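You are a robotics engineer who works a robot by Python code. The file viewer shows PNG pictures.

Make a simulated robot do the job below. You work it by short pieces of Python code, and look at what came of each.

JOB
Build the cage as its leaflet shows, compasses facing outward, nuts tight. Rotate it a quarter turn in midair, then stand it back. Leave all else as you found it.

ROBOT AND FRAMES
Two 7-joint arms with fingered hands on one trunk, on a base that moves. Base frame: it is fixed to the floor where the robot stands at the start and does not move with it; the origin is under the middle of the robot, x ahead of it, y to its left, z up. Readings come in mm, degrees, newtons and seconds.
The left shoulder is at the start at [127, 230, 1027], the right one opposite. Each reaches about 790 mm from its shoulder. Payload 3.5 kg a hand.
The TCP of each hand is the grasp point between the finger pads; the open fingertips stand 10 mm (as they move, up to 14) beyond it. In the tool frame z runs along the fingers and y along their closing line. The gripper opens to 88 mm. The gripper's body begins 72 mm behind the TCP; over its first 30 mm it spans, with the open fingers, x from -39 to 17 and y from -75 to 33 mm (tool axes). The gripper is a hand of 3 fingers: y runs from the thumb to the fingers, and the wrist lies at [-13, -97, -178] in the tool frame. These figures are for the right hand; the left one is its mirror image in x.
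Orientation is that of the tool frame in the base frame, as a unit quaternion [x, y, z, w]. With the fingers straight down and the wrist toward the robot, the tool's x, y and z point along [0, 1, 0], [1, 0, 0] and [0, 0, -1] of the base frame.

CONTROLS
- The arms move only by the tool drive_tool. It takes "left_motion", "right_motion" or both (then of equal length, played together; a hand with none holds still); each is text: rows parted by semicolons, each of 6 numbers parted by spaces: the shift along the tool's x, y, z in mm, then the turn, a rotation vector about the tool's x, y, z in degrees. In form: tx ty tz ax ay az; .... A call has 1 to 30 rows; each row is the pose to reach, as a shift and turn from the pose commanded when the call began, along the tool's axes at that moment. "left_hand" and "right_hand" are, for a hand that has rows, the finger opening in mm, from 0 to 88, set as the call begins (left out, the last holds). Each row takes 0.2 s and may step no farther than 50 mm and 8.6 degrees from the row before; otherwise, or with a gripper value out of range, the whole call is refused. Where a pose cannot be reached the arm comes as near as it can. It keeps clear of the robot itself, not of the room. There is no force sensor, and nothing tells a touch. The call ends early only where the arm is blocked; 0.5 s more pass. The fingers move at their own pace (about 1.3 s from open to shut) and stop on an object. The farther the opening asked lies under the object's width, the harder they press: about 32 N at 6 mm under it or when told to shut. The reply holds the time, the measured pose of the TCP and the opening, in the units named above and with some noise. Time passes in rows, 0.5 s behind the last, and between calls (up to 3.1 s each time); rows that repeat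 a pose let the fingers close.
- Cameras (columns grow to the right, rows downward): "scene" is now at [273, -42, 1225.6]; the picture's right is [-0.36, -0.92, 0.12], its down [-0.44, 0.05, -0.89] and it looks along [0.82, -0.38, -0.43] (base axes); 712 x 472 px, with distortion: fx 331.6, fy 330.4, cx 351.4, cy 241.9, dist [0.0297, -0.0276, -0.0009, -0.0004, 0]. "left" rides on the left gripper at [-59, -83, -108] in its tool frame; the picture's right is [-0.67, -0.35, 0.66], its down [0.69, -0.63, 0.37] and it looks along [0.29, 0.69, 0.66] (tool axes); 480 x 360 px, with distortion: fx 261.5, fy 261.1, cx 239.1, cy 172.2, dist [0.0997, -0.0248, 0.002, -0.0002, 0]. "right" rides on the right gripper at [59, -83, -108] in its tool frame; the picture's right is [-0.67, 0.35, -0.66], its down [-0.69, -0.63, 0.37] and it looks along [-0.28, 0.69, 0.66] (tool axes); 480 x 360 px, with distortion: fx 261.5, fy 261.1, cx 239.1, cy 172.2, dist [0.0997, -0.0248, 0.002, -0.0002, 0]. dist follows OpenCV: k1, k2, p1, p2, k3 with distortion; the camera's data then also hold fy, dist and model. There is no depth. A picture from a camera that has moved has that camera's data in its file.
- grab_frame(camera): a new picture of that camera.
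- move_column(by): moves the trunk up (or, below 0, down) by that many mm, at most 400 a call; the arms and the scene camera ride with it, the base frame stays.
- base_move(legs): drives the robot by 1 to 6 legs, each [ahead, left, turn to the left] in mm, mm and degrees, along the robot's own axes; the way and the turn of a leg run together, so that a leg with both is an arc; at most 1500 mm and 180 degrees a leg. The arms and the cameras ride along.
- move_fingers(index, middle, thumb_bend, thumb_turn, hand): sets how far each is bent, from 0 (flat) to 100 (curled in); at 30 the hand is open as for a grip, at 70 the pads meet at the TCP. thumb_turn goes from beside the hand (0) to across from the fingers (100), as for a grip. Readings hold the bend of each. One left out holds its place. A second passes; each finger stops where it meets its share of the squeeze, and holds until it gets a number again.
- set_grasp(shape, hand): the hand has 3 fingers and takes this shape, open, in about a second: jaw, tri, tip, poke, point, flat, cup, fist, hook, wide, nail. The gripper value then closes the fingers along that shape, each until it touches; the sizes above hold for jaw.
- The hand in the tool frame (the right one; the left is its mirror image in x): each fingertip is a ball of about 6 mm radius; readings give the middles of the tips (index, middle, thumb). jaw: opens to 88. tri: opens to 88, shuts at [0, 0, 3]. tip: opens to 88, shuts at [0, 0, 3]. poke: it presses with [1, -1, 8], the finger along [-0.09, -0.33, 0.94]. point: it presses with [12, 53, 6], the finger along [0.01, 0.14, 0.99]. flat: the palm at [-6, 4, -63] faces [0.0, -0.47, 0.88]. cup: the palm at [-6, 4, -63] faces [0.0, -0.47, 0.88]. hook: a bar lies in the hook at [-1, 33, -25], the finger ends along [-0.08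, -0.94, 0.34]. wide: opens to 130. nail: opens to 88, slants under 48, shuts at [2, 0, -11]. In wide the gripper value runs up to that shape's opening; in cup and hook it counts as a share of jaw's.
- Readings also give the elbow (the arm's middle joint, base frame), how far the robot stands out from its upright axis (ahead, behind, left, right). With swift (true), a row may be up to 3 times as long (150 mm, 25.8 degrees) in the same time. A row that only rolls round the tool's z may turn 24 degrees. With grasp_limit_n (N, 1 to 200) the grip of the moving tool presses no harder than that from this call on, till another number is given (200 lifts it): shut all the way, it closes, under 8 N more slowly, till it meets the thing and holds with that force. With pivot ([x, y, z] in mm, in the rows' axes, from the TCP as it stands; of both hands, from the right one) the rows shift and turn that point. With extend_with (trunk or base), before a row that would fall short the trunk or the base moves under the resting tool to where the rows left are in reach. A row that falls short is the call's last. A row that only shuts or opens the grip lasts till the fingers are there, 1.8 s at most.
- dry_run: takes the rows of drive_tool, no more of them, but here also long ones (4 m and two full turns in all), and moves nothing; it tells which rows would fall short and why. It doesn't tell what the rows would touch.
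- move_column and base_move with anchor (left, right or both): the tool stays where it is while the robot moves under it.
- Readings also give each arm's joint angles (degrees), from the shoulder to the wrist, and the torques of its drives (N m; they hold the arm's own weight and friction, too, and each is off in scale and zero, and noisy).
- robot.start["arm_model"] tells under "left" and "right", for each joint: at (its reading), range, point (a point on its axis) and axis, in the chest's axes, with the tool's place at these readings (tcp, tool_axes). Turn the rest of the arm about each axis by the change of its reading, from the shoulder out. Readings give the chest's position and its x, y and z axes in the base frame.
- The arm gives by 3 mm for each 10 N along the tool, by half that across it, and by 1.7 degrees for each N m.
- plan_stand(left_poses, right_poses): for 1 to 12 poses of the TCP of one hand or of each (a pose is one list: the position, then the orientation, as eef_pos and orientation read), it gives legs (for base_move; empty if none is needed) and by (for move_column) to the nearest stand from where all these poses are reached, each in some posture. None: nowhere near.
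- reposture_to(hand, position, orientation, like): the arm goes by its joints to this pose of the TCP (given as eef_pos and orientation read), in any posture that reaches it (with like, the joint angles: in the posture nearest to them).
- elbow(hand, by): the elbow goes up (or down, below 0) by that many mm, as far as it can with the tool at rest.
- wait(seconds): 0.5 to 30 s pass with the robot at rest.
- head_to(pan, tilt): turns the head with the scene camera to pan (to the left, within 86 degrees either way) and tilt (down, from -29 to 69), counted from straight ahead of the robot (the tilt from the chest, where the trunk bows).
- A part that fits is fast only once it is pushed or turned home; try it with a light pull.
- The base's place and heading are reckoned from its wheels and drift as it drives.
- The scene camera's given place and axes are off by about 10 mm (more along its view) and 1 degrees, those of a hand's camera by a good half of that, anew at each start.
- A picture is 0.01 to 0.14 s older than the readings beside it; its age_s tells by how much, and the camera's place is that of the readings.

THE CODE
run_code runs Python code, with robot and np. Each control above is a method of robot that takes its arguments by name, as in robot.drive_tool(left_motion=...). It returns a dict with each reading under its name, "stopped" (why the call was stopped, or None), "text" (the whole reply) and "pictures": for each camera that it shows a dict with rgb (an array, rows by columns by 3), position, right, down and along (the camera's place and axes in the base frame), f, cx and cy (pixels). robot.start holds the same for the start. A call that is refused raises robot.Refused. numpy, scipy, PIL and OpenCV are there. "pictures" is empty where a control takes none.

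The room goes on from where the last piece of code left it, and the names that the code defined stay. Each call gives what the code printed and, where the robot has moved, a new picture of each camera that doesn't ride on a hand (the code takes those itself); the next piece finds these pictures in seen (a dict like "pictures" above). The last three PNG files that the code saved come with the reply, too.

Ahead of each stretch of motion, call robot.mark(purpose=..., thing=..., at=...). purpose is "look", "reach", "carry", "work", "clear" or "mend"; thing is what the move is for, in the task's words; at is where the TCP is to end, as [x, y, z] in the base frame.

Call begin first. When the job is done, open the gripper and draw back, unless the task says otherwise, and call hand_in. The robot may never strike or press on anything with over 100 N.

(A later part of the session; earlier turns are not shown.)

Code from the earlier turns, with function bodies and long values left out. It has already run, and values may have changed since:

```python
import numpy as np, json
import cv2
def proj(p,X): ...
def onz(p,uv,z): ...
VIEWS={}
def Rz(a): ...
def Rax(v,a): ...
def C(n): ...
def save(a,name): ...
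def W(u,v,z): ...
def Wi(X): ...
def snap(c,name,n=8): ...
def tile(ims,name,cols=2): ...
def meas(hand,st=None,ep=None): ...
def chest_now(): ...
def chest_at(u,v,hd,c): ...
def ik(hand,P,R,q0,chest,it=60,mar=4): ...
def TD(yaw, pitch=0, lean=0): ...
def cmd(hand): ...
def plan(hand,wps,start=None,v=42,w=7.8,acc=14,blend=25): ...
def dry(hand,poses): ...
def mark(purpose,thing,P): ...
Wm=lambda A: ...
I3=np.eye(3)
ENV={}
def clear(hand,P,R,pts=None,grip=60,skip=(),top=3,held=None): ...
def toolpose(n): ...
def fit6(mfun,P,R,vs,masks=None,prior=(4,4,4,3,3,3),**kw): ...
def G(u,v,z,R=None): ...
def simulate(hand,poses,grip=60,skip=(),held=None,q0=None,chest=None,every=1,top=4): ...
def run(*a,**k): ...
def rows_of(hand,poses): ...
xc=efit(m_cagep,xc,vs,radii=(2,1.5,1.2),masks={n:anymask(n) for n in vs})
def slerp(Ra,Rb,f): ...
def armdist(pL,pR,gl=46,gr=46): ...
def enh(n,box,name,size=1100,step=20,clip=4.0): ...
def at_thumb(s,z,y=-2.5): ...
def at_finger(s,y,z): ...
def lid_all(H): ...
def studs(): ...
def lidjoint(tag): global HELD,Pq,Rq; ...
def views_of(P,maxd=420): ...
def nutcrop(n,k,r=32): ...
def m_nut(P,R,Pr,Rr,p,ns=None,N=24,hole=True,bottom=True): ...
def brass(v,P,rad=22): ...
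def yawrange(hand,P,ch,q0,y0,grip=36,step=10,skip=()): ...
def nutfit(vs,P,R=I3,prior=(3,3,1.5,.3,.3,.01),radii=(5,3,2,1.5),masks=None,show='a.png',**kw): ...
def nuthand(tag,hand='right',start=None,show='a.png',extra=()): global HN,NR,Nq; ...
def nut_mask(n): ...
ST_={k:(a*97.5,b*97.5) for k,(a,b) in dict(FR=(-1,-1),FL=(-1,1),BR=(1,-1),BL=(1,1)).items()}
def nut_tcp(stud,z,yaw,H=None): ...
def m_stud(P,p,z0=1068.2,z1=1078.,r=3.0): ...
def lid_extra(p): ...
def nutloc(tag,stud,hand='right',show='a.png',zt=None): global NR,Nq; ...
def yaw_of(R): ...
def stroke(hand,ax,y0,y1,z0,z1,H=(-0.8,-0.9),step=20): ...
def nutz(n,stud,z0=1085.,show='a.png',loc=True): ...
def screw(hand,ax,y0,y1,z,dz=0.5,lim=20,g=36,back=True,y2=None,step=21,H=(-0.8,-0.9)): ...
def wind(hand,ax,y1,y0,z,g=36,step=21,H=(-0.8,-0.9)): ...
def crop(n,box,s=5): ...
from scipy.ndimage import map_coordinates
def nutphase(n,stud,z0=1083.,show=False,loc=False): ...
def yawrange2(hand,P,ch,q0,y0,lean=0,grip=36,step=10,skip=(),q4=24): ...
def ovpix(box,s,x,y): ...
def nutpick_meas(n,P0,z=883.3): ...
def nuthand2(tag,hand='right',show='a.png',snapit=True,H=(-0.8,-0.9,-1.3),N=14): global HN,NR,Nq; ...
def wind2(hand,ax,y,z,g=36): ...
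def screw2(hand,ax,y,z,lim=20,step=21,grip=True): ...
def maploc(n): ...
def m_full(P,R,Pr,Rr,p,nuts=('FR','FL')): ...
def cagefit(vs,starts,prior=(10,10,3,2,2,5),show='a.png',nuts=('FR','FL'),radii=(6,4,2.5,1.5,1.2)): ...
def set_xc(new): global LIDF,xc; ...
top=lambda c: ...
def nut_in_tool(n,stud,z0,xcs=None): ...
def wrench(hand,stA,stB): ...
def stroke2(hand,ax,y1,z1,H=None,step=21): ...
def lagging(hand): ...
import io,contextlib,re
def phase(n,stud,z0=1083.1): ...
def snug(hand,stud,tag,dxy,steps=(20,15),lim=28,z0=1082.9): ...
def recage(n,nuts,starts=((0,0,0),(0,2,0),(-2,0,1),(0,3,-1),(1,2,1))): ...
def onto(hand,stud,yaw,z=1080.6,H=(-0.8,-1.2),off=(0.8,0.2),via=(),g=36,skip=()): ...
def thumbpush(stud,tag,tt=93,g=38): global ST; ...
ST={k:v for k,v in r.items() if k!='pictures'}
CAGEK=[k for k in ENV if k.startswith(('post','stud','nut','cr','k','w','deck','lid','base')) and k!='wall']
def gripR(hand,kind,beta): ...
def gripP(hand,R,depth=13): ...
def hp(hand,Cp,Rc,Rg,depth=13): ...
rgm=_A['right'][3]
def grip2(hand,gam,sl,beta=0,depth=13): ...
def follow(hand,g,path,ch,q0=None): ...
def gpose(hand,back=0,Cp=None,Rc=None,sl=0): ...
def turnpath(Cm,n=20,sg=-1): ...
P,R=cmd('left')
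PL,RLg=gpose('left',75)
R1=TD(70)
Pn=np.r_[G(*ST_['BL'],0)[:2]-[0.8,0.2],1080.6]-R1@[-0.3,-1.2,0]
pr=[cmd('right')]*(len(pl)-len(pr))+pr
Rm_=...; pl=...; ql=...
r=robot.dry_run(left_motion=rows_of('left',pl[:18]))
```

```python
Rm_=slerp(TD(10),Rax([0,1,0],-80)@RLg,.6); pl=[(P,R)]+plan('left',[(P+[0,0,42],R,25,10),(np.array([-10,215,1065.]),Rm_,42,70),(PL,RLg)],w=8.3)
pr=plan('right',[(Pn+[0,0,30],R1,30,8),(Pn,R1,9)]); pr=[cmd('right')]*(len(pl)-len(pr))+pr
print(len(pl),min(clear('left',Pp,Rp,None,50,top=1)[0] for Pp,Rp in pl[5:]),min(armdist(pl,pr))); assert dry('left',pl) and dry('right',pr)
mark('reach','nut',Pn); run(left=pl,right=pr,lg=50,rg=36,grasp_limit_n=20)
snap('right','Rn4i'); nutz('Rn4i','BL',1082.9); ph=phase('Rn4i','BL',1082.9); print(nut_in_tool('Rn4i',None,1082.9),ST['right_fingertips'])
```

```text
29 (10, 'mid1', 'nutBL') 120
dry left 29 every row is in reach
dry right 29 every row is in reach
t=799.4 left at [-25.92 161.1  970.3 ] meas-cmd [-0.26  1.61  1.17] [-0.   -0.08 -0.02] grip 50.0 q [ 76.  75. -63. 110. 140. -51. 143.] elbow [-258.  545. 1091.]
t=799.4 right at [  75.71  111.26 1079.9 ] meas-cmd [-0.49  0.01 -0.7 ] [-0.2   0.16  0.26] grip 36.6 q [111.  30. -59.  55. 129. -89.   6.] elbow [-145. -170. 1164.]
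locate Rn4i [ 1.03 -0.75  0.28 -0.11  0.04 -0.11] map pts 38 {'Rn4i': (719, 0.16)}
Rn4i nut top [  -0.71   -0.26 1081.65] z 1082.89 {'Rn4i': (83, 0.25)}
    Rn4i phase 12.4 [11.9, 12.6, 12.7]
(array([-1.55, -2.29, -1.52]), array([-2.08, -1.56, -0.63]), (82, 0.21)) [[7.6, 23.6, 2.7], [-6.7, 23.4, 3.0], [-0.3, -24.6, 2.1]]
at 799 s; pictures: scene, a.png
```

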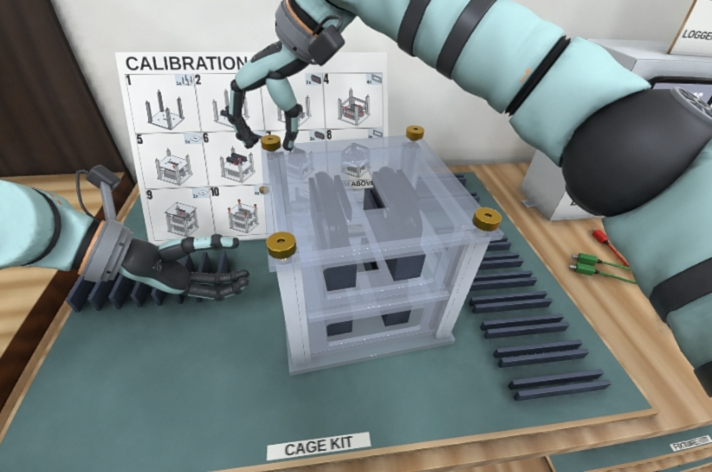

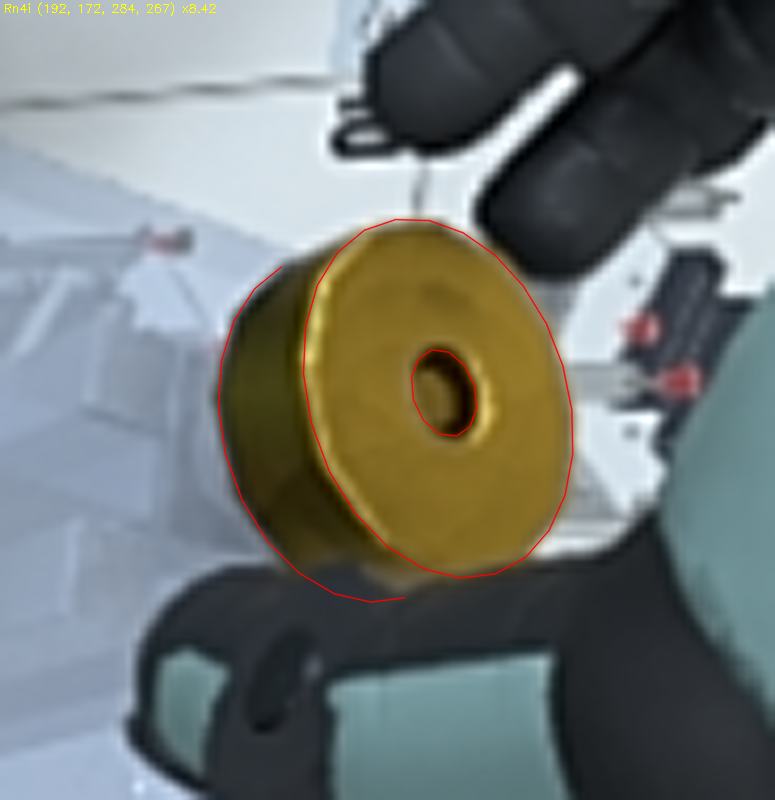

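```python
n=snug('right','BL','n4j',(-2.0,-0.6),steps=(22,),lim=12); save(crop(n,(170,160,310,290),6),'a.png')
```

```text
snug give [ 1.65 -0.46  0.21] turn give -0.05 tq [-0.52, -0.01, 0.05] w 17.5 [[6.5, 12.1, 3.0], [-6.7, 13.1, 4.4], [-2.2, -17.4, 2.1]] [65.0, 63.0, 60.0, 100.0]
    Rn4j0 phase 11.8 [11.2, 12.5, 11.8]
at 801 s; pictures: scene, a.png
```

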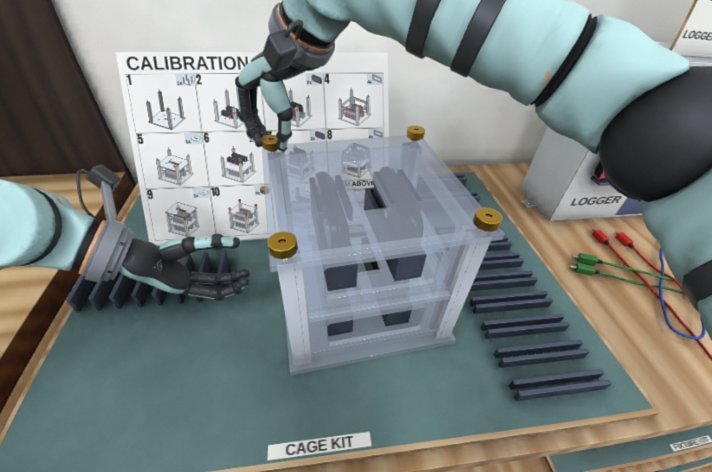

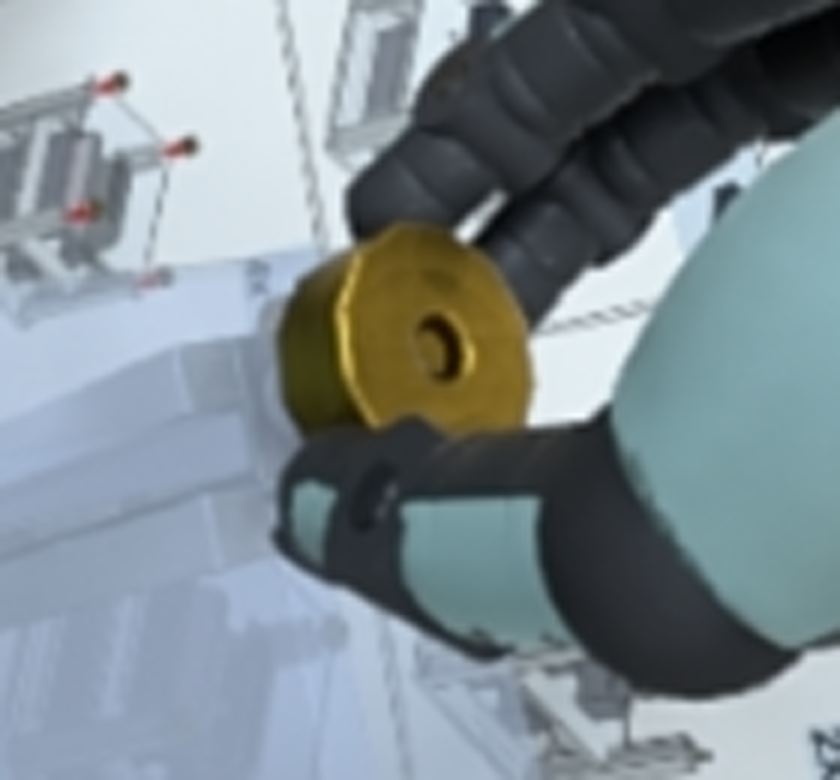

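```python
n=snug('right','BL','n4k',(-1.5,0),steps=(22,),lim=28); save(crop(n,(170,160,310,290),6),'a.png'); print(nut_in_tool(n,None,1082.9))
```

```text
snug give [-0.38 -0.55  0.4 ] turn give 0.25 tq [-0.41, 0.43, 0.14] w 12.3 [[7.7, 11.6, 3.2], [-6.2, 11.0, 2.8], [-4.6, -15.8, 1.8]] [66.0, 66.0, 60.0, 100.0]
    Rn4k0 phase 10.0 [9.4, 8.9, 10.7]
(array([ 2.26, -3.46, -2.14]), array([ 2.12, -3.27, -1.9 ]), (75, 0.27))
at 803 s; pictures: scene, a.png
```

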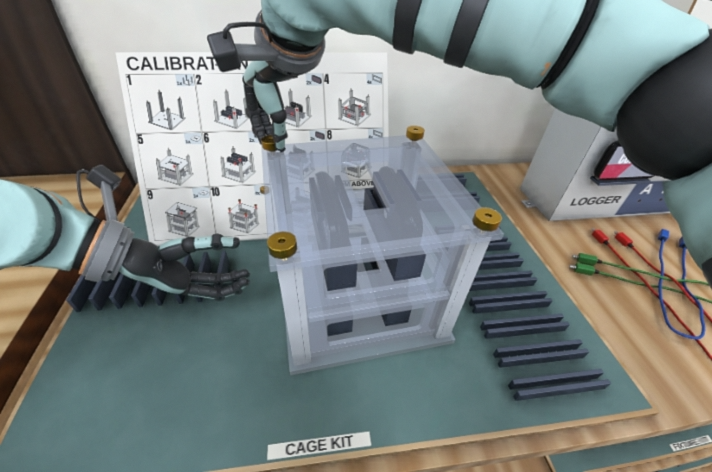

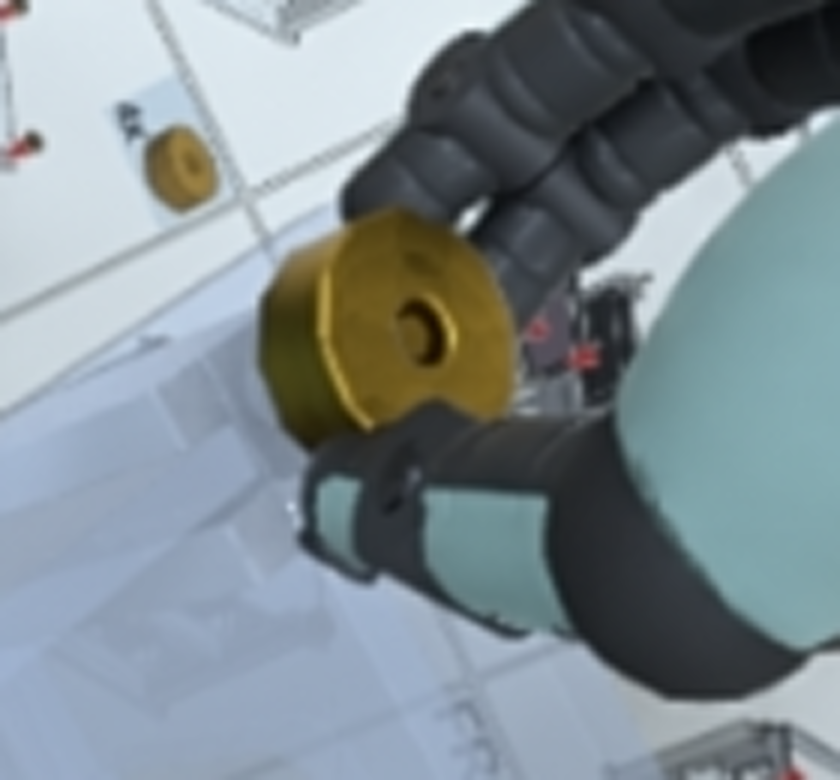

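```python
thumbpush('BL','n4l',tt=92); ALLN=('FR','FL','BR','BL')
recage('Sn4l',ALLN,starts=((0,0,0),(1,1,.5),(-1,1,-.5))); i1=nutz('Rn4l','BL',1082.9,show=None); phase('Rn4l','BL',1082.9); tile([crop('Rn4lp',(170,160,310,290),5),i1],'a.png',2)
```

```text
push None [[5.9, 15.2, 4.7], [-8.5, 2.2, -0.4], [4.8, -14.6, 2.1]] [62.0, 72.0, 60.0, 98.0] [0.72, 2.84, 0.5] give [-4.75 -2.45  0.2 ]
dt [ 1.67 -2.49  2.62  0.75  0.89  2.56  0.42] wrench (tool) [ 9.45  7.9  -1.81  0.02  0.14 -0.04] sd 0.07
maploc Sn4l [ 0.07 -0.04  0.27  0.    0.   -0.  ] 228
1413 [-11.59   3.45 878.08] [ 0.01 -0.04  5.32] {'Sn4l': (1950, 0.19)}
1412 [-11.59   3.45 878.08] [ 0.01 -0.04  5.32] {'Sn4l': (1949, 0.19)}
1412 [-11.59   3.45 878.08] [ 0.01 -0.04  5.32] {'Sn4l': (1949, 0.19)}
xc [-11.84   3.77   5.45   1.23] change [-0.72 -0.29  0.11  0.  ]
locate Rn4l [ 1.18  0.2   0.36 -0.07  0.04 -0.06] map pts 183 {'Rn4l': (738, 0.25)}
Rn4l nut top [   0.3    -0.32 1081.81] z 1083.04 {'Rn4l': (91, 0.2)}
    Rn4l phase 1.9 [1.3, 2.3, 2.0]
at 806 s; pictures: scene, a.png
```

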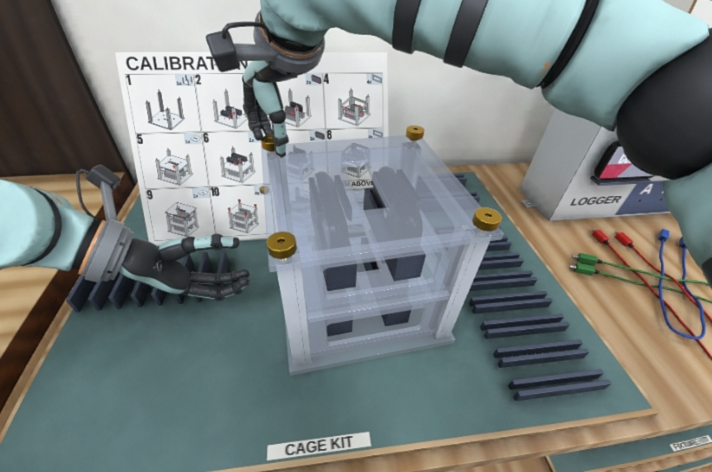

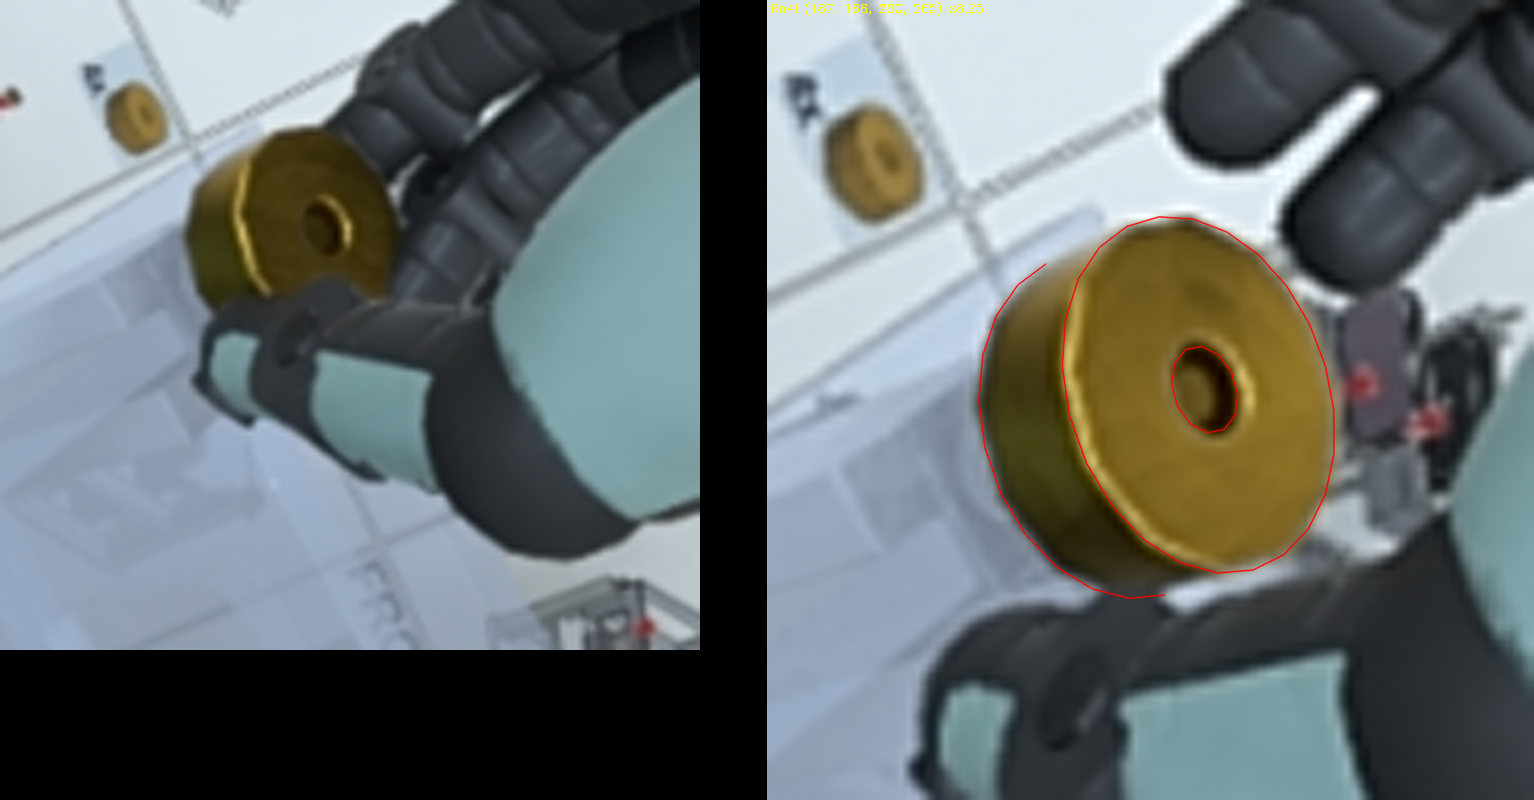

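```python
from scipy.ndimage import gaussian_filter
def toptex(n,z0=1083.,start=None):
    Pt,Rt=toolpose(n); Pn=Pt+Rt@[-1,-1,-1]
    a,b=fit6(m_nut,Pn,I3,[n],{n:nut_mask(n)},radii=(6,4,2.5,1.5),prior=(4,4,4,.3,.3,.01),verbose=False)
    p=C(n); g=np.arange(-12,12.01,.15); U,V=np.meshgrid(g,g); X=a+np.c_[U.ravel(),V.ravel(),0*U.ravel()]; uv=proj(p,Wm(X)); im=p['rgb'].astype(float)
    L=map_coordinates(im[...,:2].mean(2),[uv[:,1],uv[:,0]],order=3).reshape(U.shape); Y=map_coordinates(im[...,0]-im[...,2],[uv[:,1],uv[:,0]],order=1).reshape(U.shape)
    r=np.hypot(U,V); m=(r>4.2)&(r<10.6); m&=Y>0.8*np.median(Y[m]); m=cv2.erode(m.astype(np.uint8),np.ones((5,5),np.uint8))>0
    lo=gaussian_filter(L*m,7)/np.maximum(gaussian_filter(m*1.,7),1e-3); H=(L-lo)/lo*m; s=np.median(abs(H[m]))*1.5
    return np.clip(H/s,-2.5,2.5),m,s
def texturn(A,Bt):
    c=(A[0].shape[0]-1)/2; out=[]
    for a in range(-180,180,2):
        M=cv2.getRotationMatrix2D((c,c),-a,1); H=cv2.warpAffine(A[0],M,A[0].shape); m=cv2.warpAffine(A[1].astype(np.float32),M,A[0].shape)>.99; k=m&Bt[1]
        out.append((np.corrcoef(H[k],Bt[0][k])[0,1],a))
    v=np.array(out); pk=[(round(v[i,0],2),int(v[i,1])) for i in range(len(v)) if v[i,0]>v[i-1,0] and v[i,0]>v[(i+1)%len(v),0]]
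    return sorted(pk,reverse=True)[:4]
TX={n:toptex(n) for n in('Rn4i','Rn4j0','Rn4k0','Rn4l','Rn3k','Rn3l0','Rn3l1','Rn3n','Rn3i','Rn3j0','Rn3j1','Rn3g6')}
for a,b in(('Rn4i','Rn4j0'),('Rn4i','Rn4k0'),('Rn4i','Rn4l'),('Rn4k0','Rn4l'),('Rn3g6','Rn3i'),('Rn3i','Rn3j0'),('Rn3j0','Rn3j1'),('Rn3i','Rn3k'),('Rn3k','Rn3l1'),('Rn3k','Rn3n'),('Rn3l1','Rn3n')): print(a,b,texturn(TX[a],TX[b]))
tile([cv2.resize(np.clip(128+50*TX[n][0],0,255).astype(np.uint8),None,fx=2,fy=2)[...,None].repeat(3,2) for n in TX],'a.png',4); print([round(TX[n][2],4) for n in TX])
```

```text
code369:8: RuntimeWarning: divide by zero encountered in divide
  lo=gaussian_filter(L*m,7)/np.maximum(gaussian_filter(m*1.,7),1e-3); H=(L-lo)/lo*m; s=np.median(abs(H[m]))*1.5
code369:8: RuntimeWarning: invalid value encountered in multiply
  lo=gaussian_filter(L*m,7)/np.maximum(gaussian_filter(m*1.,7),1e-3); H=(L-lo)/lo*m; s=np.median(abs(H[m]))*1.5
Rn4i Rn4j0 [(np.float64(0.63), -24), (np.float64(0.2), -58), (np.float64(0.07), 74), (np.float64(0.03), -146)]
Rn4i Rn4k0 [(np.float64(0.42), -48), (np.float64(0.21), -8), (np.float64(0.19), -86), (np.float64(0.11), 14)]
Rn4i Rn4l [(np.float64(0.61), -44), (np.float64(0.15), -8), (np.float64(0.13), 52), (np.float64(0.13), -172)]
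Rn4k0 Rn4l [(np.float64(0.5), 0), (np.float64(0.23), -52), (np.float64(0.21), -24), (np.float64(0.2), -28)]
Rn3g6 Rn3i [(np.float64(0.64), -20), (np.float64(0.09), 90), (np.float64(0.09), 70), (np.float64(0.09), 64)]
Rn3i Rn3j0 [(np.float64(0.67), -44), (np.float64(0.18), 162), (np.float64(0.11), -166), (np.float64(0.07), 76)]
Rn3j0 Rn3j1 [(np.float64(0.47), -38), (np.float64(0.21), 120), (np.float64(0.17), 106), (np.float64(0.15), -156)]
Rn3i Rn3k [(np.float64(0.78), -22), (np.float64(0.1), -98), (np.float64(0.1), -104), (np.float64(0.1), -146)]
Rn3k Rn3l1 [(np.float64(0.34), -30), (np.float64(0.32), -42), (np.float64(0.25), 0), (np.float64(0.13), -76)]
Rn3k Rn3n [(np.float64(0.66), -36), (np.float64(0.2), 0), (np.float64(0.14), -162), (np.float64(0.12), -136)]
Rn3l1 Rn3n [(np.float64(0.43), 4), (np.float64(0.26), -16), (np.float64(0.26), -32), (np.float64(0.2), 96)]
code369:19: RuntimeWarning: invalid value encountered in cast
  tile([cv2.resize(np.clip(128+50*TX[n][0],0,255).astype(np.uint8),None,fx=2,fy=2)[...,None].repeat(3,2) for n in TX],'a.png',4); print([round(TX[n][2],4) for n in TX])
[np.float64(0.0121), np.float64(0.0203), np.float64(0.0199), np.float64(0.0132), np.float64(0.014), np.float64(0.0179), np.float64(0.023), np.float64(0.0118), np.float64(0.0136), np.float64(0.0198), np.float64(0.0187), np.float64(0.0119)]
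at 806 s; pictures: a.png
```

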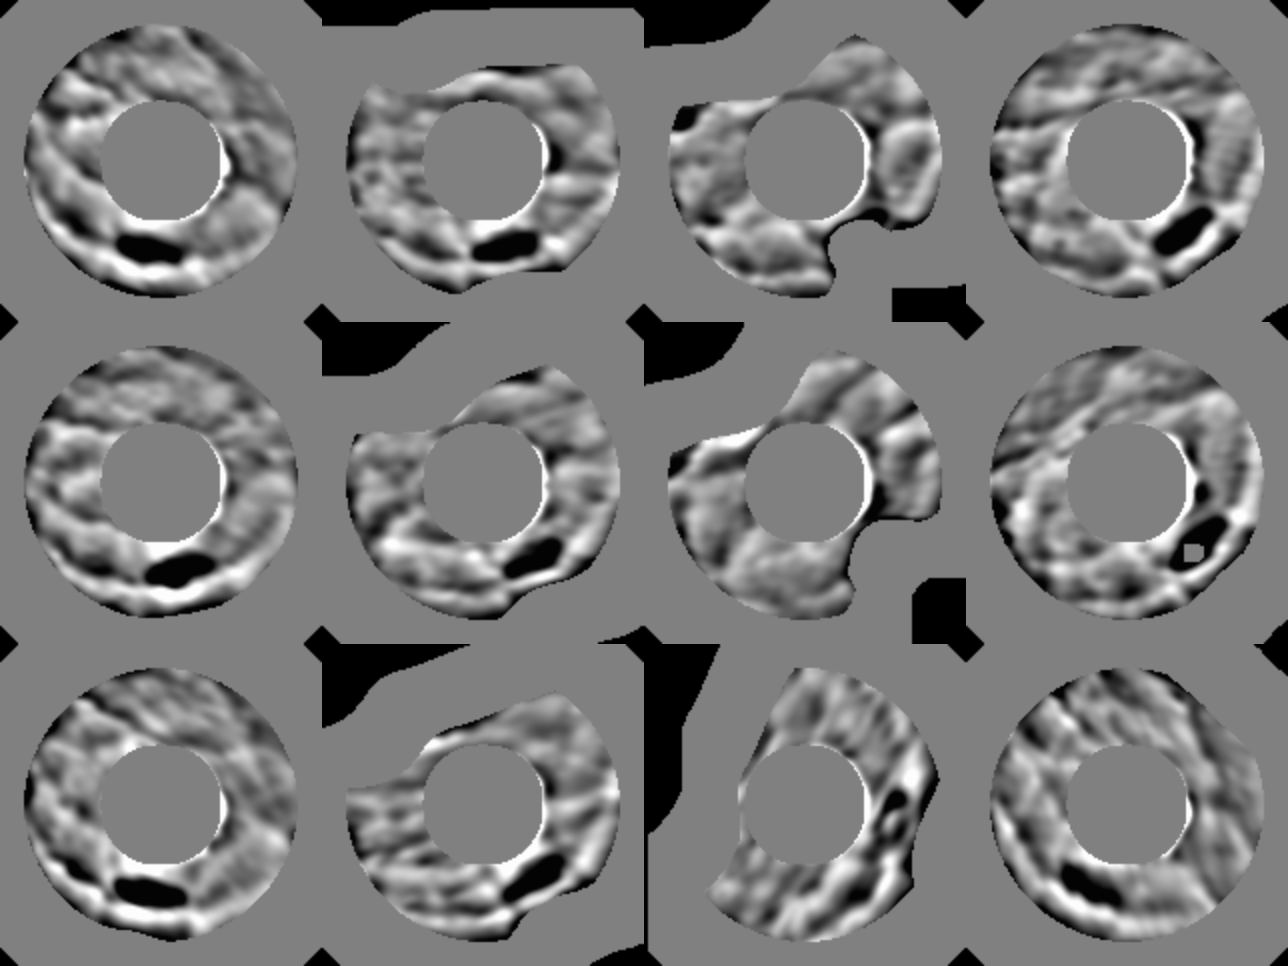

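```python
opens=[n for n in VIEWS if re.match(r'Rn[1-4]',n) and VIEWS[n]['st']['right_gripper_width']>30 and abs(meas('right',VIEWS[n]['st'])[0][2]-1083)<5]; print(len(opens),opens)
def rawtex(n):
    Pt,Rt=toolpose(n); Pn=Pt+Rt@[-1,-1,-1]
    a,b=fit6(m_nut,Pn,I3,[n],{n:nut_mask(n)},radii=(6,4,2.5,1.5),prior=(4,4,4,.3,.3,.01),verbose=False); return a
NA={n:rawtex(n) for n in opens}
# flat field in pixel space
def hp_img(n):
    p=C(n); im=p['rgb'].astype(float); L=im[...,:2].mean(2); H,Wd=L.shape; yy,xx=np.mgrid[165:275,185:295]
    X=np.array([Wi(x) for x in onz(p,np.c_[xx.ravel(),yy.ravel()].astype(float),W(*NA[n])[2])]) if False else None
    th=np.radians(np.arange(0,360,5)); m=np.zeros((H,Wd),np.uint8)
    for r,v in((10.8,1),(4.3,0)): cv2.fillPoly(m,[np.round(proj(p,Wm(NA[n]+np.c_[r*np.cos(th),r*np.sin(th),0*th]))).astype(np.int32)],v)
    Y=im[...,0]-im[...,2]; m=(m>0)&(Y>.6*np.median(Y[m>0])); lo=gaussian_filter(L*m,5)/np.maximum(gaussian_filter(m*1.,5),1e-3)
    return np.where(m,L/np.maximum(lo,1)-1,np.nan)
HP={n:hp_img(n) for n in opens}
import warnings
with warnings.catch_warnings():
    warnings.simplefilter('ignore'); FF=np.nanmedian(np.array(list(HP.values())),0)
def tex2(n):
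    p=C(n); g=np.arange(-12,12.01,.15); U,V=np.meshgrid(g,g); uv=proj(p,Wm(NA[n]+np.c_[U.ravel(),V.ravel(),0*U.ravel()])); D=HP[n]-FF; ok=np.isfinite(D)&(abs(FF)<.04)
    H=map_coordinates(np.where(ok,D,0),[uv[:,1],uv[:,0]],order=1).reshape(U.shape); m=map_coordinates(ok*1.,[uv[:,1],uv[:,0]],order=1).reshape(U.shape)>.99; s=np.median(abs(H[m]))*1.5
    return np.clip(H/s,-2.5,2.5)*m,m,s
TX={n:tex2(n) for n in opens}
for a,b in(('Rn3g0','Rn3g1'),('Rn3g1','Rn3g2'),('Rn3g2','Rn3g3'),('Rn1m','Rn1q'),('Rn1q','Rn1s'),('Rn2j','Rn2n'),('Rn2n','Rn2p'),('Rn3i','Rn3k'),('Rn3k','Rn3n'),('Rn4i','Rn4l')): print(a,b,[(float(x),y) for x,y in texturn(TX[a],TX[b])])
tile([cv2.resize(np.clip(128+50*TX[n][0],0,255).astype(np.uint8),None,fx=2,fy=2)[...,None].repeat(3,2) for n in('Rn1m','Rn1q','Rn1s','Rn2n','Rn2p','Rn3i','Rn3k','Rn3n','Rn4i','Rn4l')],'a.png',5)
```

```text
36 ['Rn1h', 'Rn1i', 'Rn1j0', 'Rn1j1', 'Rn1j2', 'Rn1k0', 'Rn1k1', 'Rn1k2', 'Rn1m', 'Rn1p', 'Rn2f', 'Rn2g0', 'Rn2g1', 'Rn2g2', 'Rn2g3', 'Rn2g4', 'Rn2g5', 'Rn2g6', 'Rn2j', 'Rn2n', 'Rn2p', 'Rn3f', 'Rn3g0', 'Rn3g1', 'Rn3g2', 'Rn3g3', 'Rn3g4', 'Rn3g5', 'Rn3g6', 'Rn3i', 'Rn3k', 'Rn3n', 'Rn1q', 'Rn1s', 'Rn4i', 'Rn4l']
Rn3g0 Rn3g1 [(0.7, 4), (0.28, 30), (0.25, -34), (0.24, 58)]
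Rn3g1 Rn3g2 [(0.64, 2), (0.32, -34), (0.29, 44), (0.22, 28)]
Rn3g2 Rn3g3 [(0.68, 0), (0.29, 32), (0.27, 22), (0.25, -50)]
Rn1m Rn1q [(0.45, 44), (0.41, 18), (0.41, 8), (0.18, 162)]
Rn1q Rn1s [(0.77, -32), (0.1, 70), (0.09, -86), (0.02, 168)]
Rn2j Rn2n [(0.27, -78), (0.25, 62), (0.25, 32), (0.23, -38)]
Rn2n Rn2p [(0.66, -30), (0.08, -100), (0.06, 90), (0.06, -154)]
Rn3i Rn3k [(0.76, -18), (0.11, -88), (0.07, -74), (0.07, -124)]
Rn3k Rn3n [(0.62, -40), (0.18, 66), (0.17, 30), (0.17, 2)]
Rn4i Rn4l [(0.4, -40), (0.27, -18), (0.09, -70), (0.09, -88)]
at 806 s; pictures: a.png
```

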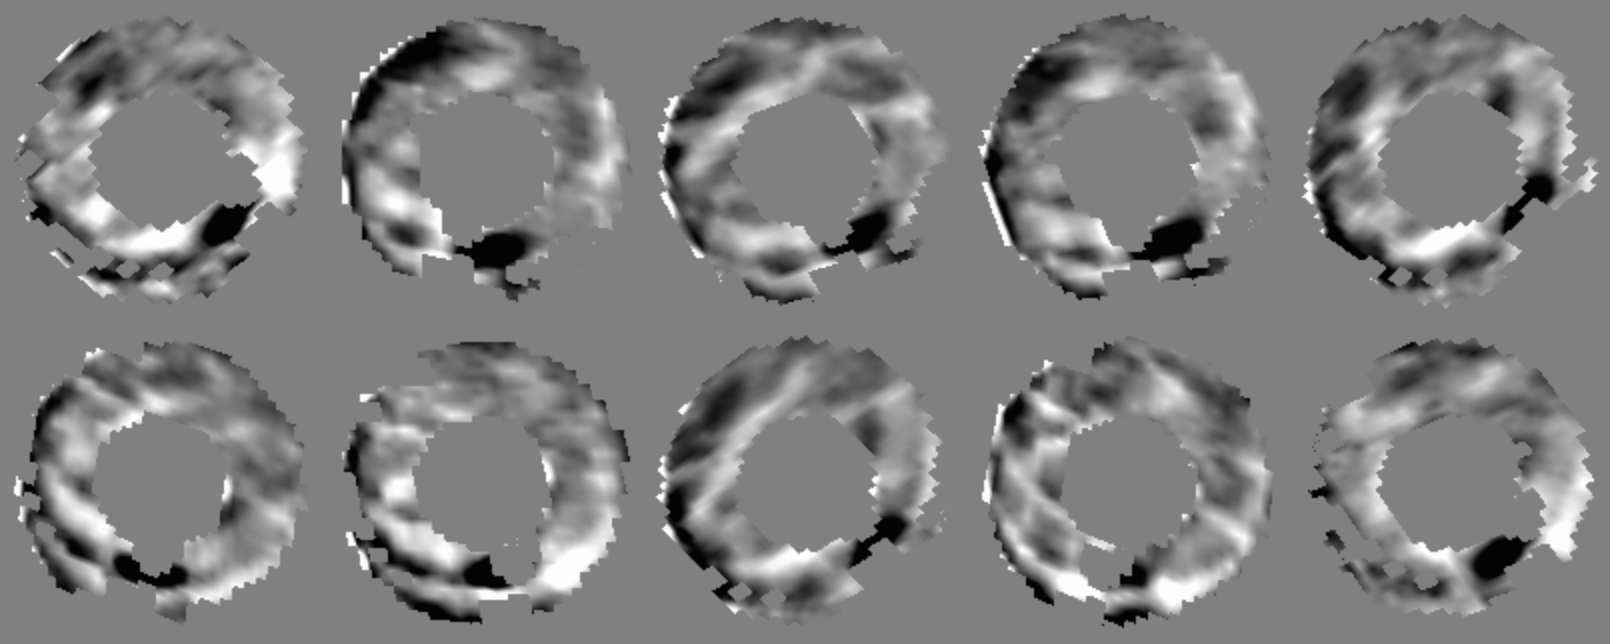

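```python
onto('right','FL',55,H=(1.0,-1.5),skip=('nutBL','studBL'))
snap('right','Rn2q'); nutz('Rn2q','FL',1082.9); phase('Rn2q','FL',1082.9); print(nut_in_tool('Rn2q',None,1082.9),ST['right_fingertips'])
```

```text
sim 11 rows, ik err 0.0 q [116.  54. -66. 116. 116. -79.  61.] elbow [-185. -278. 1215.] [(1, 'thumb1', 'lid', 10), (12, 'thumb1', 'postFL', 10), (16, 'mid1', 'wL2', 10), (16, 'thumb1', 'wF2', 10)]
dry right 11 every row is in reach
t=808.5 right at [-117.74   90.84 1082.  ] meas-cmd [-0.47 -1.19  1.4 ] [-0.15 -0.07 -0.12] grip 36.0 q [116.  54. -66. 116. 116. -79.  62.] elbow [-190. -281. 1221.]
locate Rn2q [ 0.91  0.26 -0.4  -0.09  0.05 -0.06] map pts 17 {'Rn2q': (589, 0.19)}
Rn2q nut top [  -0.51   -0.06 1081.86] z 1083.09 {'Rn2q': (86, 0.16)}
    Rn2q phase 27.2 [27.1, 27.3, 27.3]
(array([ 0.22, -1.42, -1.79]), array([-0.19, -0.83, -1.08]), (86, 0.15)) [[7.7, 24.0, 1.9], [-6.4, 24.3, 2.9], [0.2, -25.2, 1.6]]
at 808 s; pictures: scene, a.png
```

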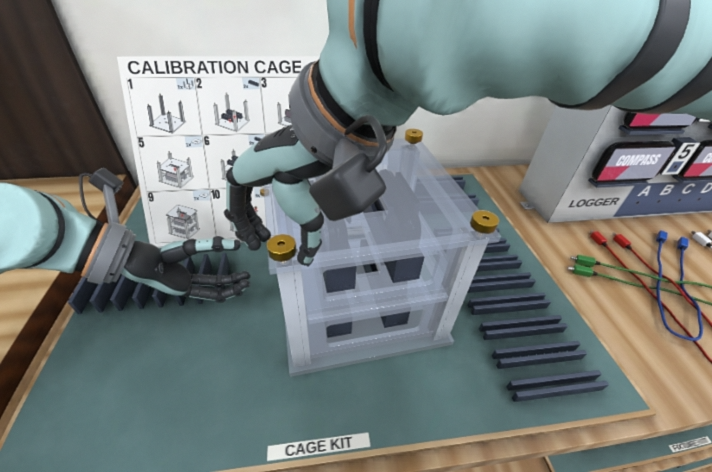

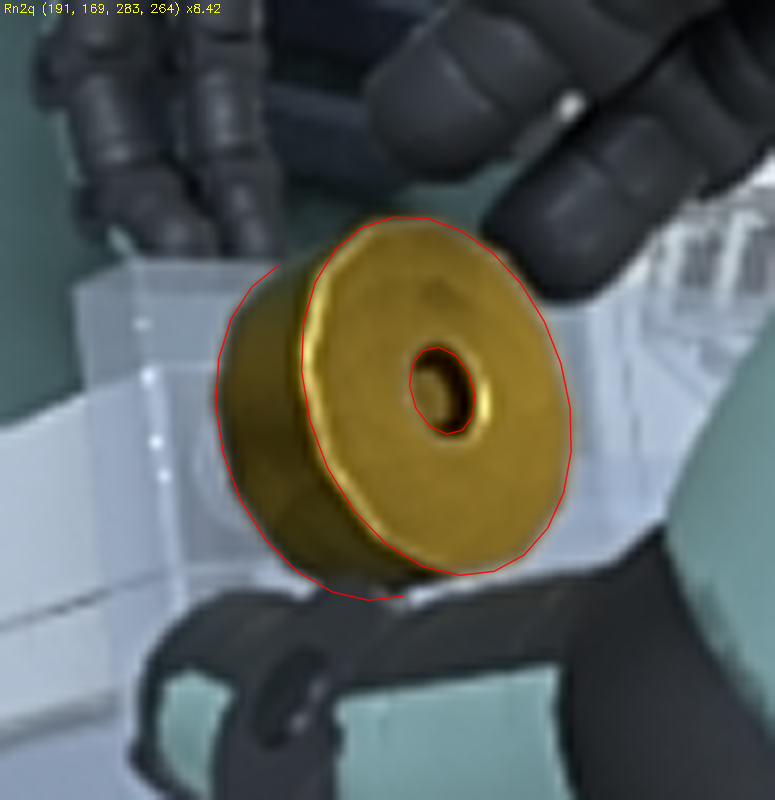

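```python
n=snug('right','FL','n2r',(-1.6,0),steps=(32,),lim=28); print(nut_in_tool(n,None,1082.9)); save(crop(n,(170,160,310,290),6),'a.png')
```

```text
snug give [ 0.33 -2.01  0.9 ] turn give 0.32 tq [-1.3, 0.36, 0.26] w 13.4 [[9.5, 12.2, 3.1], [-10.6, 8.5, 1.1], [-6.2, -13.4, 0.9]] [64.0, 70.0, 61.0, 100.0]
    Rn2r0 phase 25.1 [25.3, 8.3, 24.8]
(array([ 2.29, -0.93, -2.23]), array([ 1.83, -0.24, -1.4 ]), (74, 0.21))
at 811 s; pictures: scene, a.png
```

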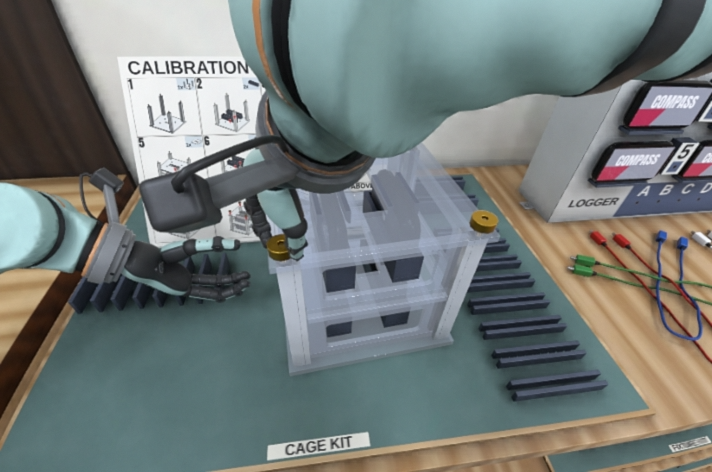

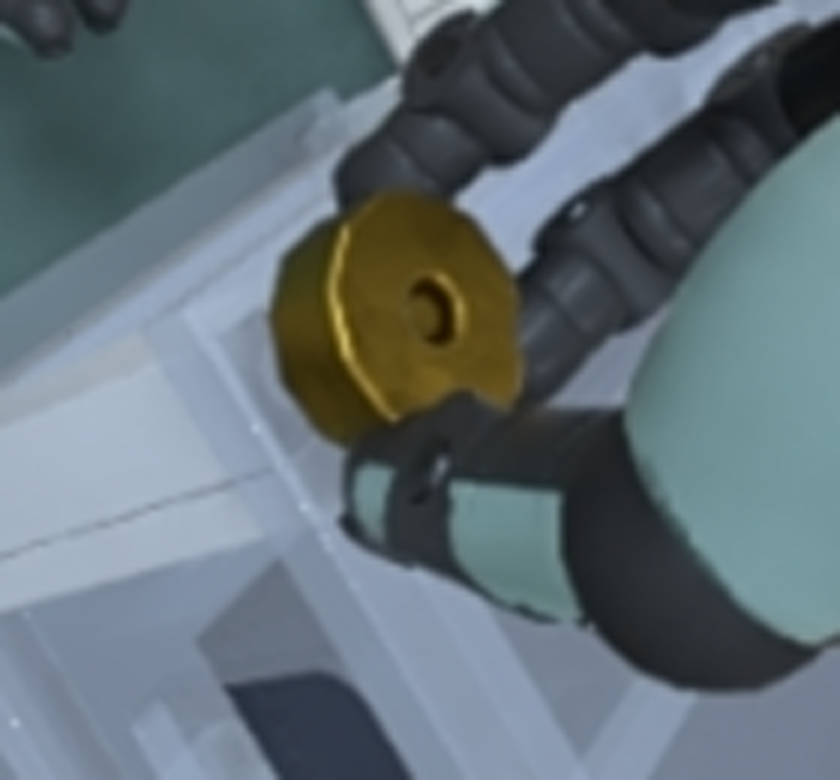

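```python
thumbpush('FL','n2s',tt=92)
recage('Sn2s',ALLN,starts=((0,0,0),(1,1,.5),(-1,1,-.5),(-2,3,-1))); i1=nutz('Rn2s','FL',1082.9,show=None); phase('Rn2s','FL',1082.9); tile([crop('Rn2sp',(170,160,310,290),5),i1],'a.png',2)
```

```text
push None [[11.2, 14.5, 3.1], [-9.1, 7.9, 1.9], [-1.6, -13.2, 0.7]] [61.0, 70.0, 61.0, 100.0] [-1.22, 1.47, 0.43] give [-3.38 -4.17  0.3 ]
dt [ 1.96 -0.81  2.46 -0.85 -0.84  1.47  0.37] wrench (tool) [ 8.84  5.43 -2.66 -0.03  0.02  0.03] sd 0.08
maploc Sn2s [ 0.02 -0.05  0.16  0.   -0.   -0.01] 128
909 [-11.48   3.57 878.19] [ 0.05 -0.08  5.24] {'Sn2s': (1218, 0.17)}
908 [-11.48   3.58 878.2 ] [ 0.05 -0.08  5.24] {'Sn2s': (1217, 0.17)}
896 [-11.48   3.58 878.2 ] [ 0.05 -0.08  5.24] {'Sn2s': (1219, 0.18)}
xc [-11.83   3.79   5.36   1.23] change [ 0.01  0.02 -0.09  0.  ]
locate Rn2s [ 1.52  0.5   1.4  -0.03  0.01  0.05] map pts 167 {'Rn2s': (938, 0.18)}
Rn2s nut top [  -0.26   -0.11 1081.96] z 1083.19 {'Rn2s': (86, 0.13)}
    Rn2s phase 25.7 [25.7, 25.7, 25.8]
at 813 s; pictures: scene, a.png
```

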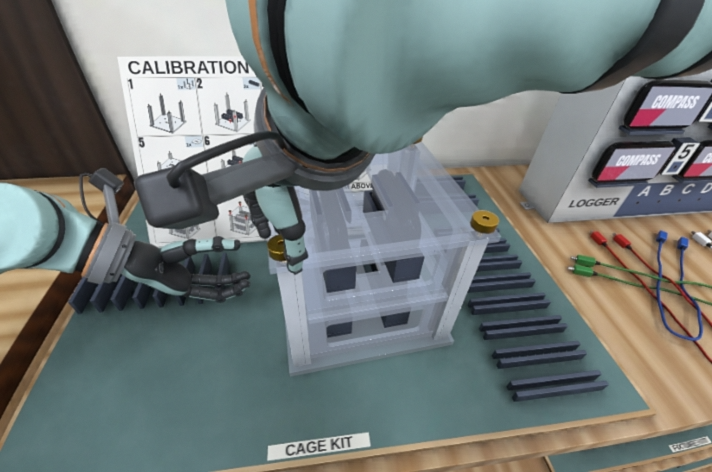

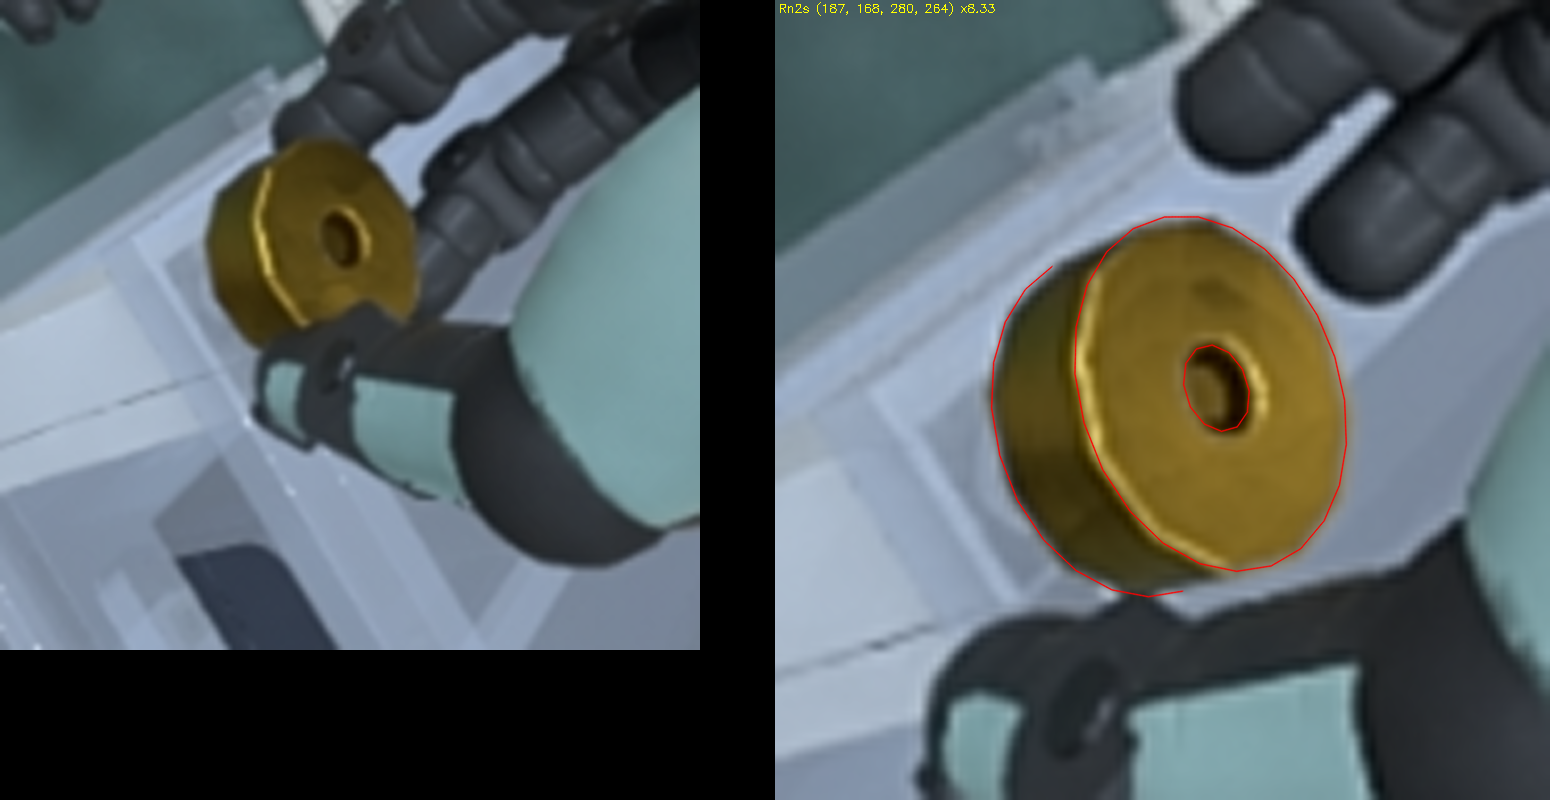

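```python
t=nut_in_tool('Rn2s',None,1082.9); print(t); dx=(t[0][0]+t[1][0])/2-1.0; dy=(t[0][1]+t[1][1])/2+1.8
n=snug('right','FL','n2t',(dx,dy),steps=(18,),lim=30); print(nut_in_tool(n,None,1082.9)); F=np.array(ST['right_fingertips'])
if -6<F[2,0]<-1.5 and F[:2,1].min()>7.5:
    r=robot.move_fingers(thumb_turn=92,hand='right'); ST={k:v for k,v in r.items() if k!='pictures'}; Pm,Rm=meas('right'); print('push',ST['right_fingertips'],ST['right_bend'],ST['right_joint torques'][4:],'give',Rm.T@(Pm-cmd('right')[0]))
    snap('right','Rn2tp'); print(nut_in_tool('Rn2tp',None,1082.9)); tile([crop(n,(170,160,310,290),5),crop('Rn2tp',(170,160,310,290),5)],'a.png',2)
```

```text
(array([ 1.85, -1.86, -0.57]), array([ 1.59, -1.48, -0.1 ]), (86, 0.13))
snug give [-1.83 -1.3  -0.19] turn give 0.16 tq [-1.14, -0.77, 0.06] w 13.2 [[6.1, 12.4, 3.0], [-5.8, 13.4, 3.0], [-3.2, -14.9, 1.9]] [64.0, 64.0, 62.0, 100.0]
    Rn2t0 phase 24.6 [24.9, 23.5, 24.8]
(array([ 1.09, -1.86, -2.37]), array([ 0.42, -0.87, -1.18]), (68, 0.26))
push [[6.7, 13.4, 2.8], [-8.0, 9.8, 1.4], [2.4, -14.2, 1.3]] [63.0, 68.0, 62.0, 100.0] [-1.25, 0.54, 0.39] give [-3.18 -3.04  0.01]
(array([ 3.86, -8.11, -9.29]), array([-0.34, -2.13, -2.03]), (46, 0.5))
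at 816 s; pictures: scene, a.png
```

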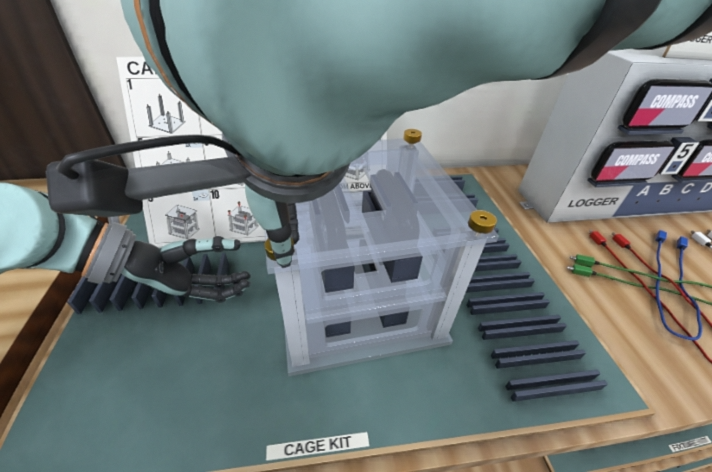

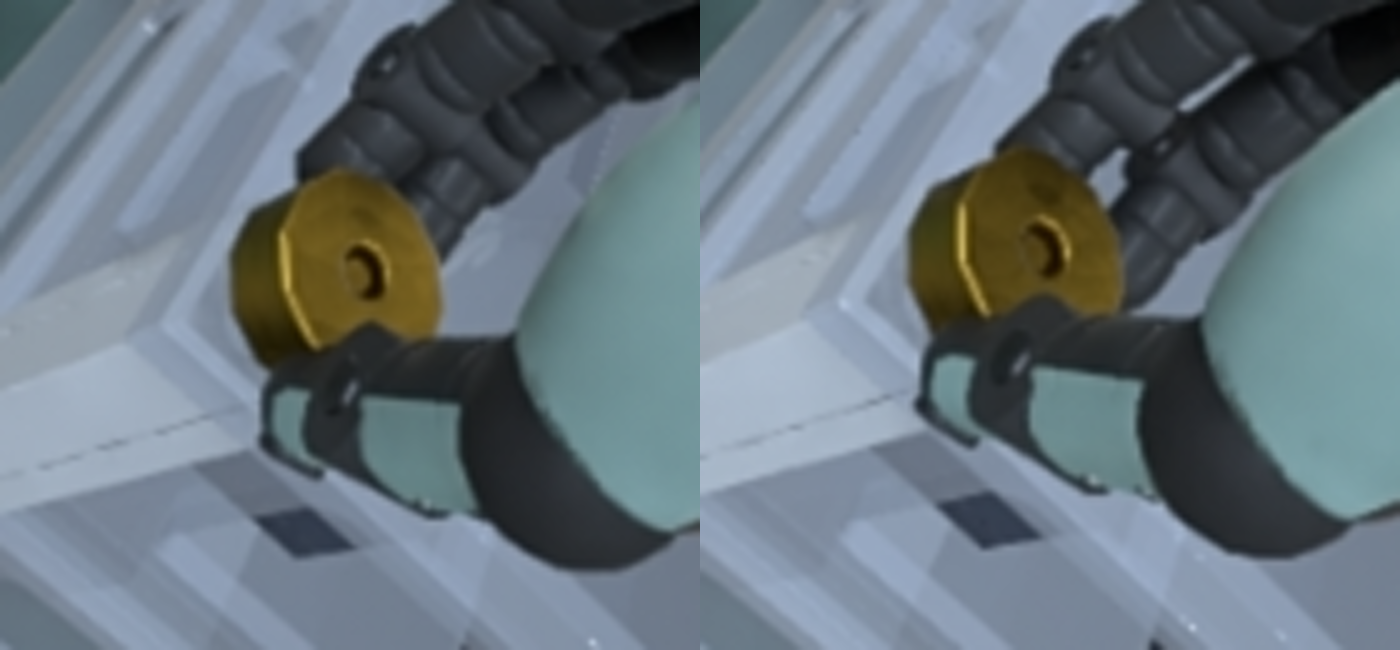

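```python
n=snug('right','FL','n2u',(0,0),steps=(14,),lim=None); st1=ST
P,R=cmd('right'); mark('clear','nut',P); run(right=[(P,R)]*2,rg=38,grasp_limit_n=20,quiet=True); wrench('right',st1,ST); snap('right','Rn2v'); snap('scene','Sn2v'); maploc('Sn2v')
recage('Sn2v',ALLN,starts=((0,0,0),(1,1,.5),(-1,1,-.5),(-2,3,-1))); i1=nutz('Rn2v','FL',1082.9,show=None); phase('Rn2v','FL',1082.9); tile([crop(n,(170,160,310,290),5),i1],'a.png',2)
```

```text
snug give [-4.28 -3.27 -0.28] turn give 0.28 tq [-1.78, 0.52, 0.53] w 14.1 [[7.5, 13.2, 3.6], [-8.7, 7.9, 1.1], [-0.8, -13.1, 2.3]] [62.0, 70.0, 62.0, 100.0]
    Rn2u0 phase 24.7 [24.5, 23.4, 25.2]
dt [ 1.93  0.    1.24 -1.78 -1.37  0.75  0.49] wrench (tool) [ 9.12  3.67 -1.5  -0.05  0.03  0.19] sd 0.08
maploc Sn2v [ 0.04 -0.05  0.16  0.   -0.   -0.  ] 73
1041 [-11.33   3.7  877.97] [ 0.04 -0.05  5.12] {'Sn2v': (1395, 0.17)}
1041 [-11.33   3.69 877.97] [ 0.04 -0.04  5.11] {'Sn2v': (1395, 0.17)}
1040 [-11.33   3.7  877.96] [ 0.04 -0.04  5.12] {'Sn2v': (1394, 0.17)}
xc [-11.6    3.94   5.24   1.23] change [ 0.23  0.15 -0.12  0.  ]
locate Rn2v [ 1.44  0.51 -0.48 -0.07 -0.09 -0.12] map pts 103 {'Rn2v': (1673, 0.2)}
Rn2v nut top [  -0.09   -0.23 1082.09] z 1083.32 {'Rn2v': (88, 0.23)}
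    Rn2v phase 25.3 [26.1, 24.8, 24.9]
at 819 s; pictures: scene, a.png
```

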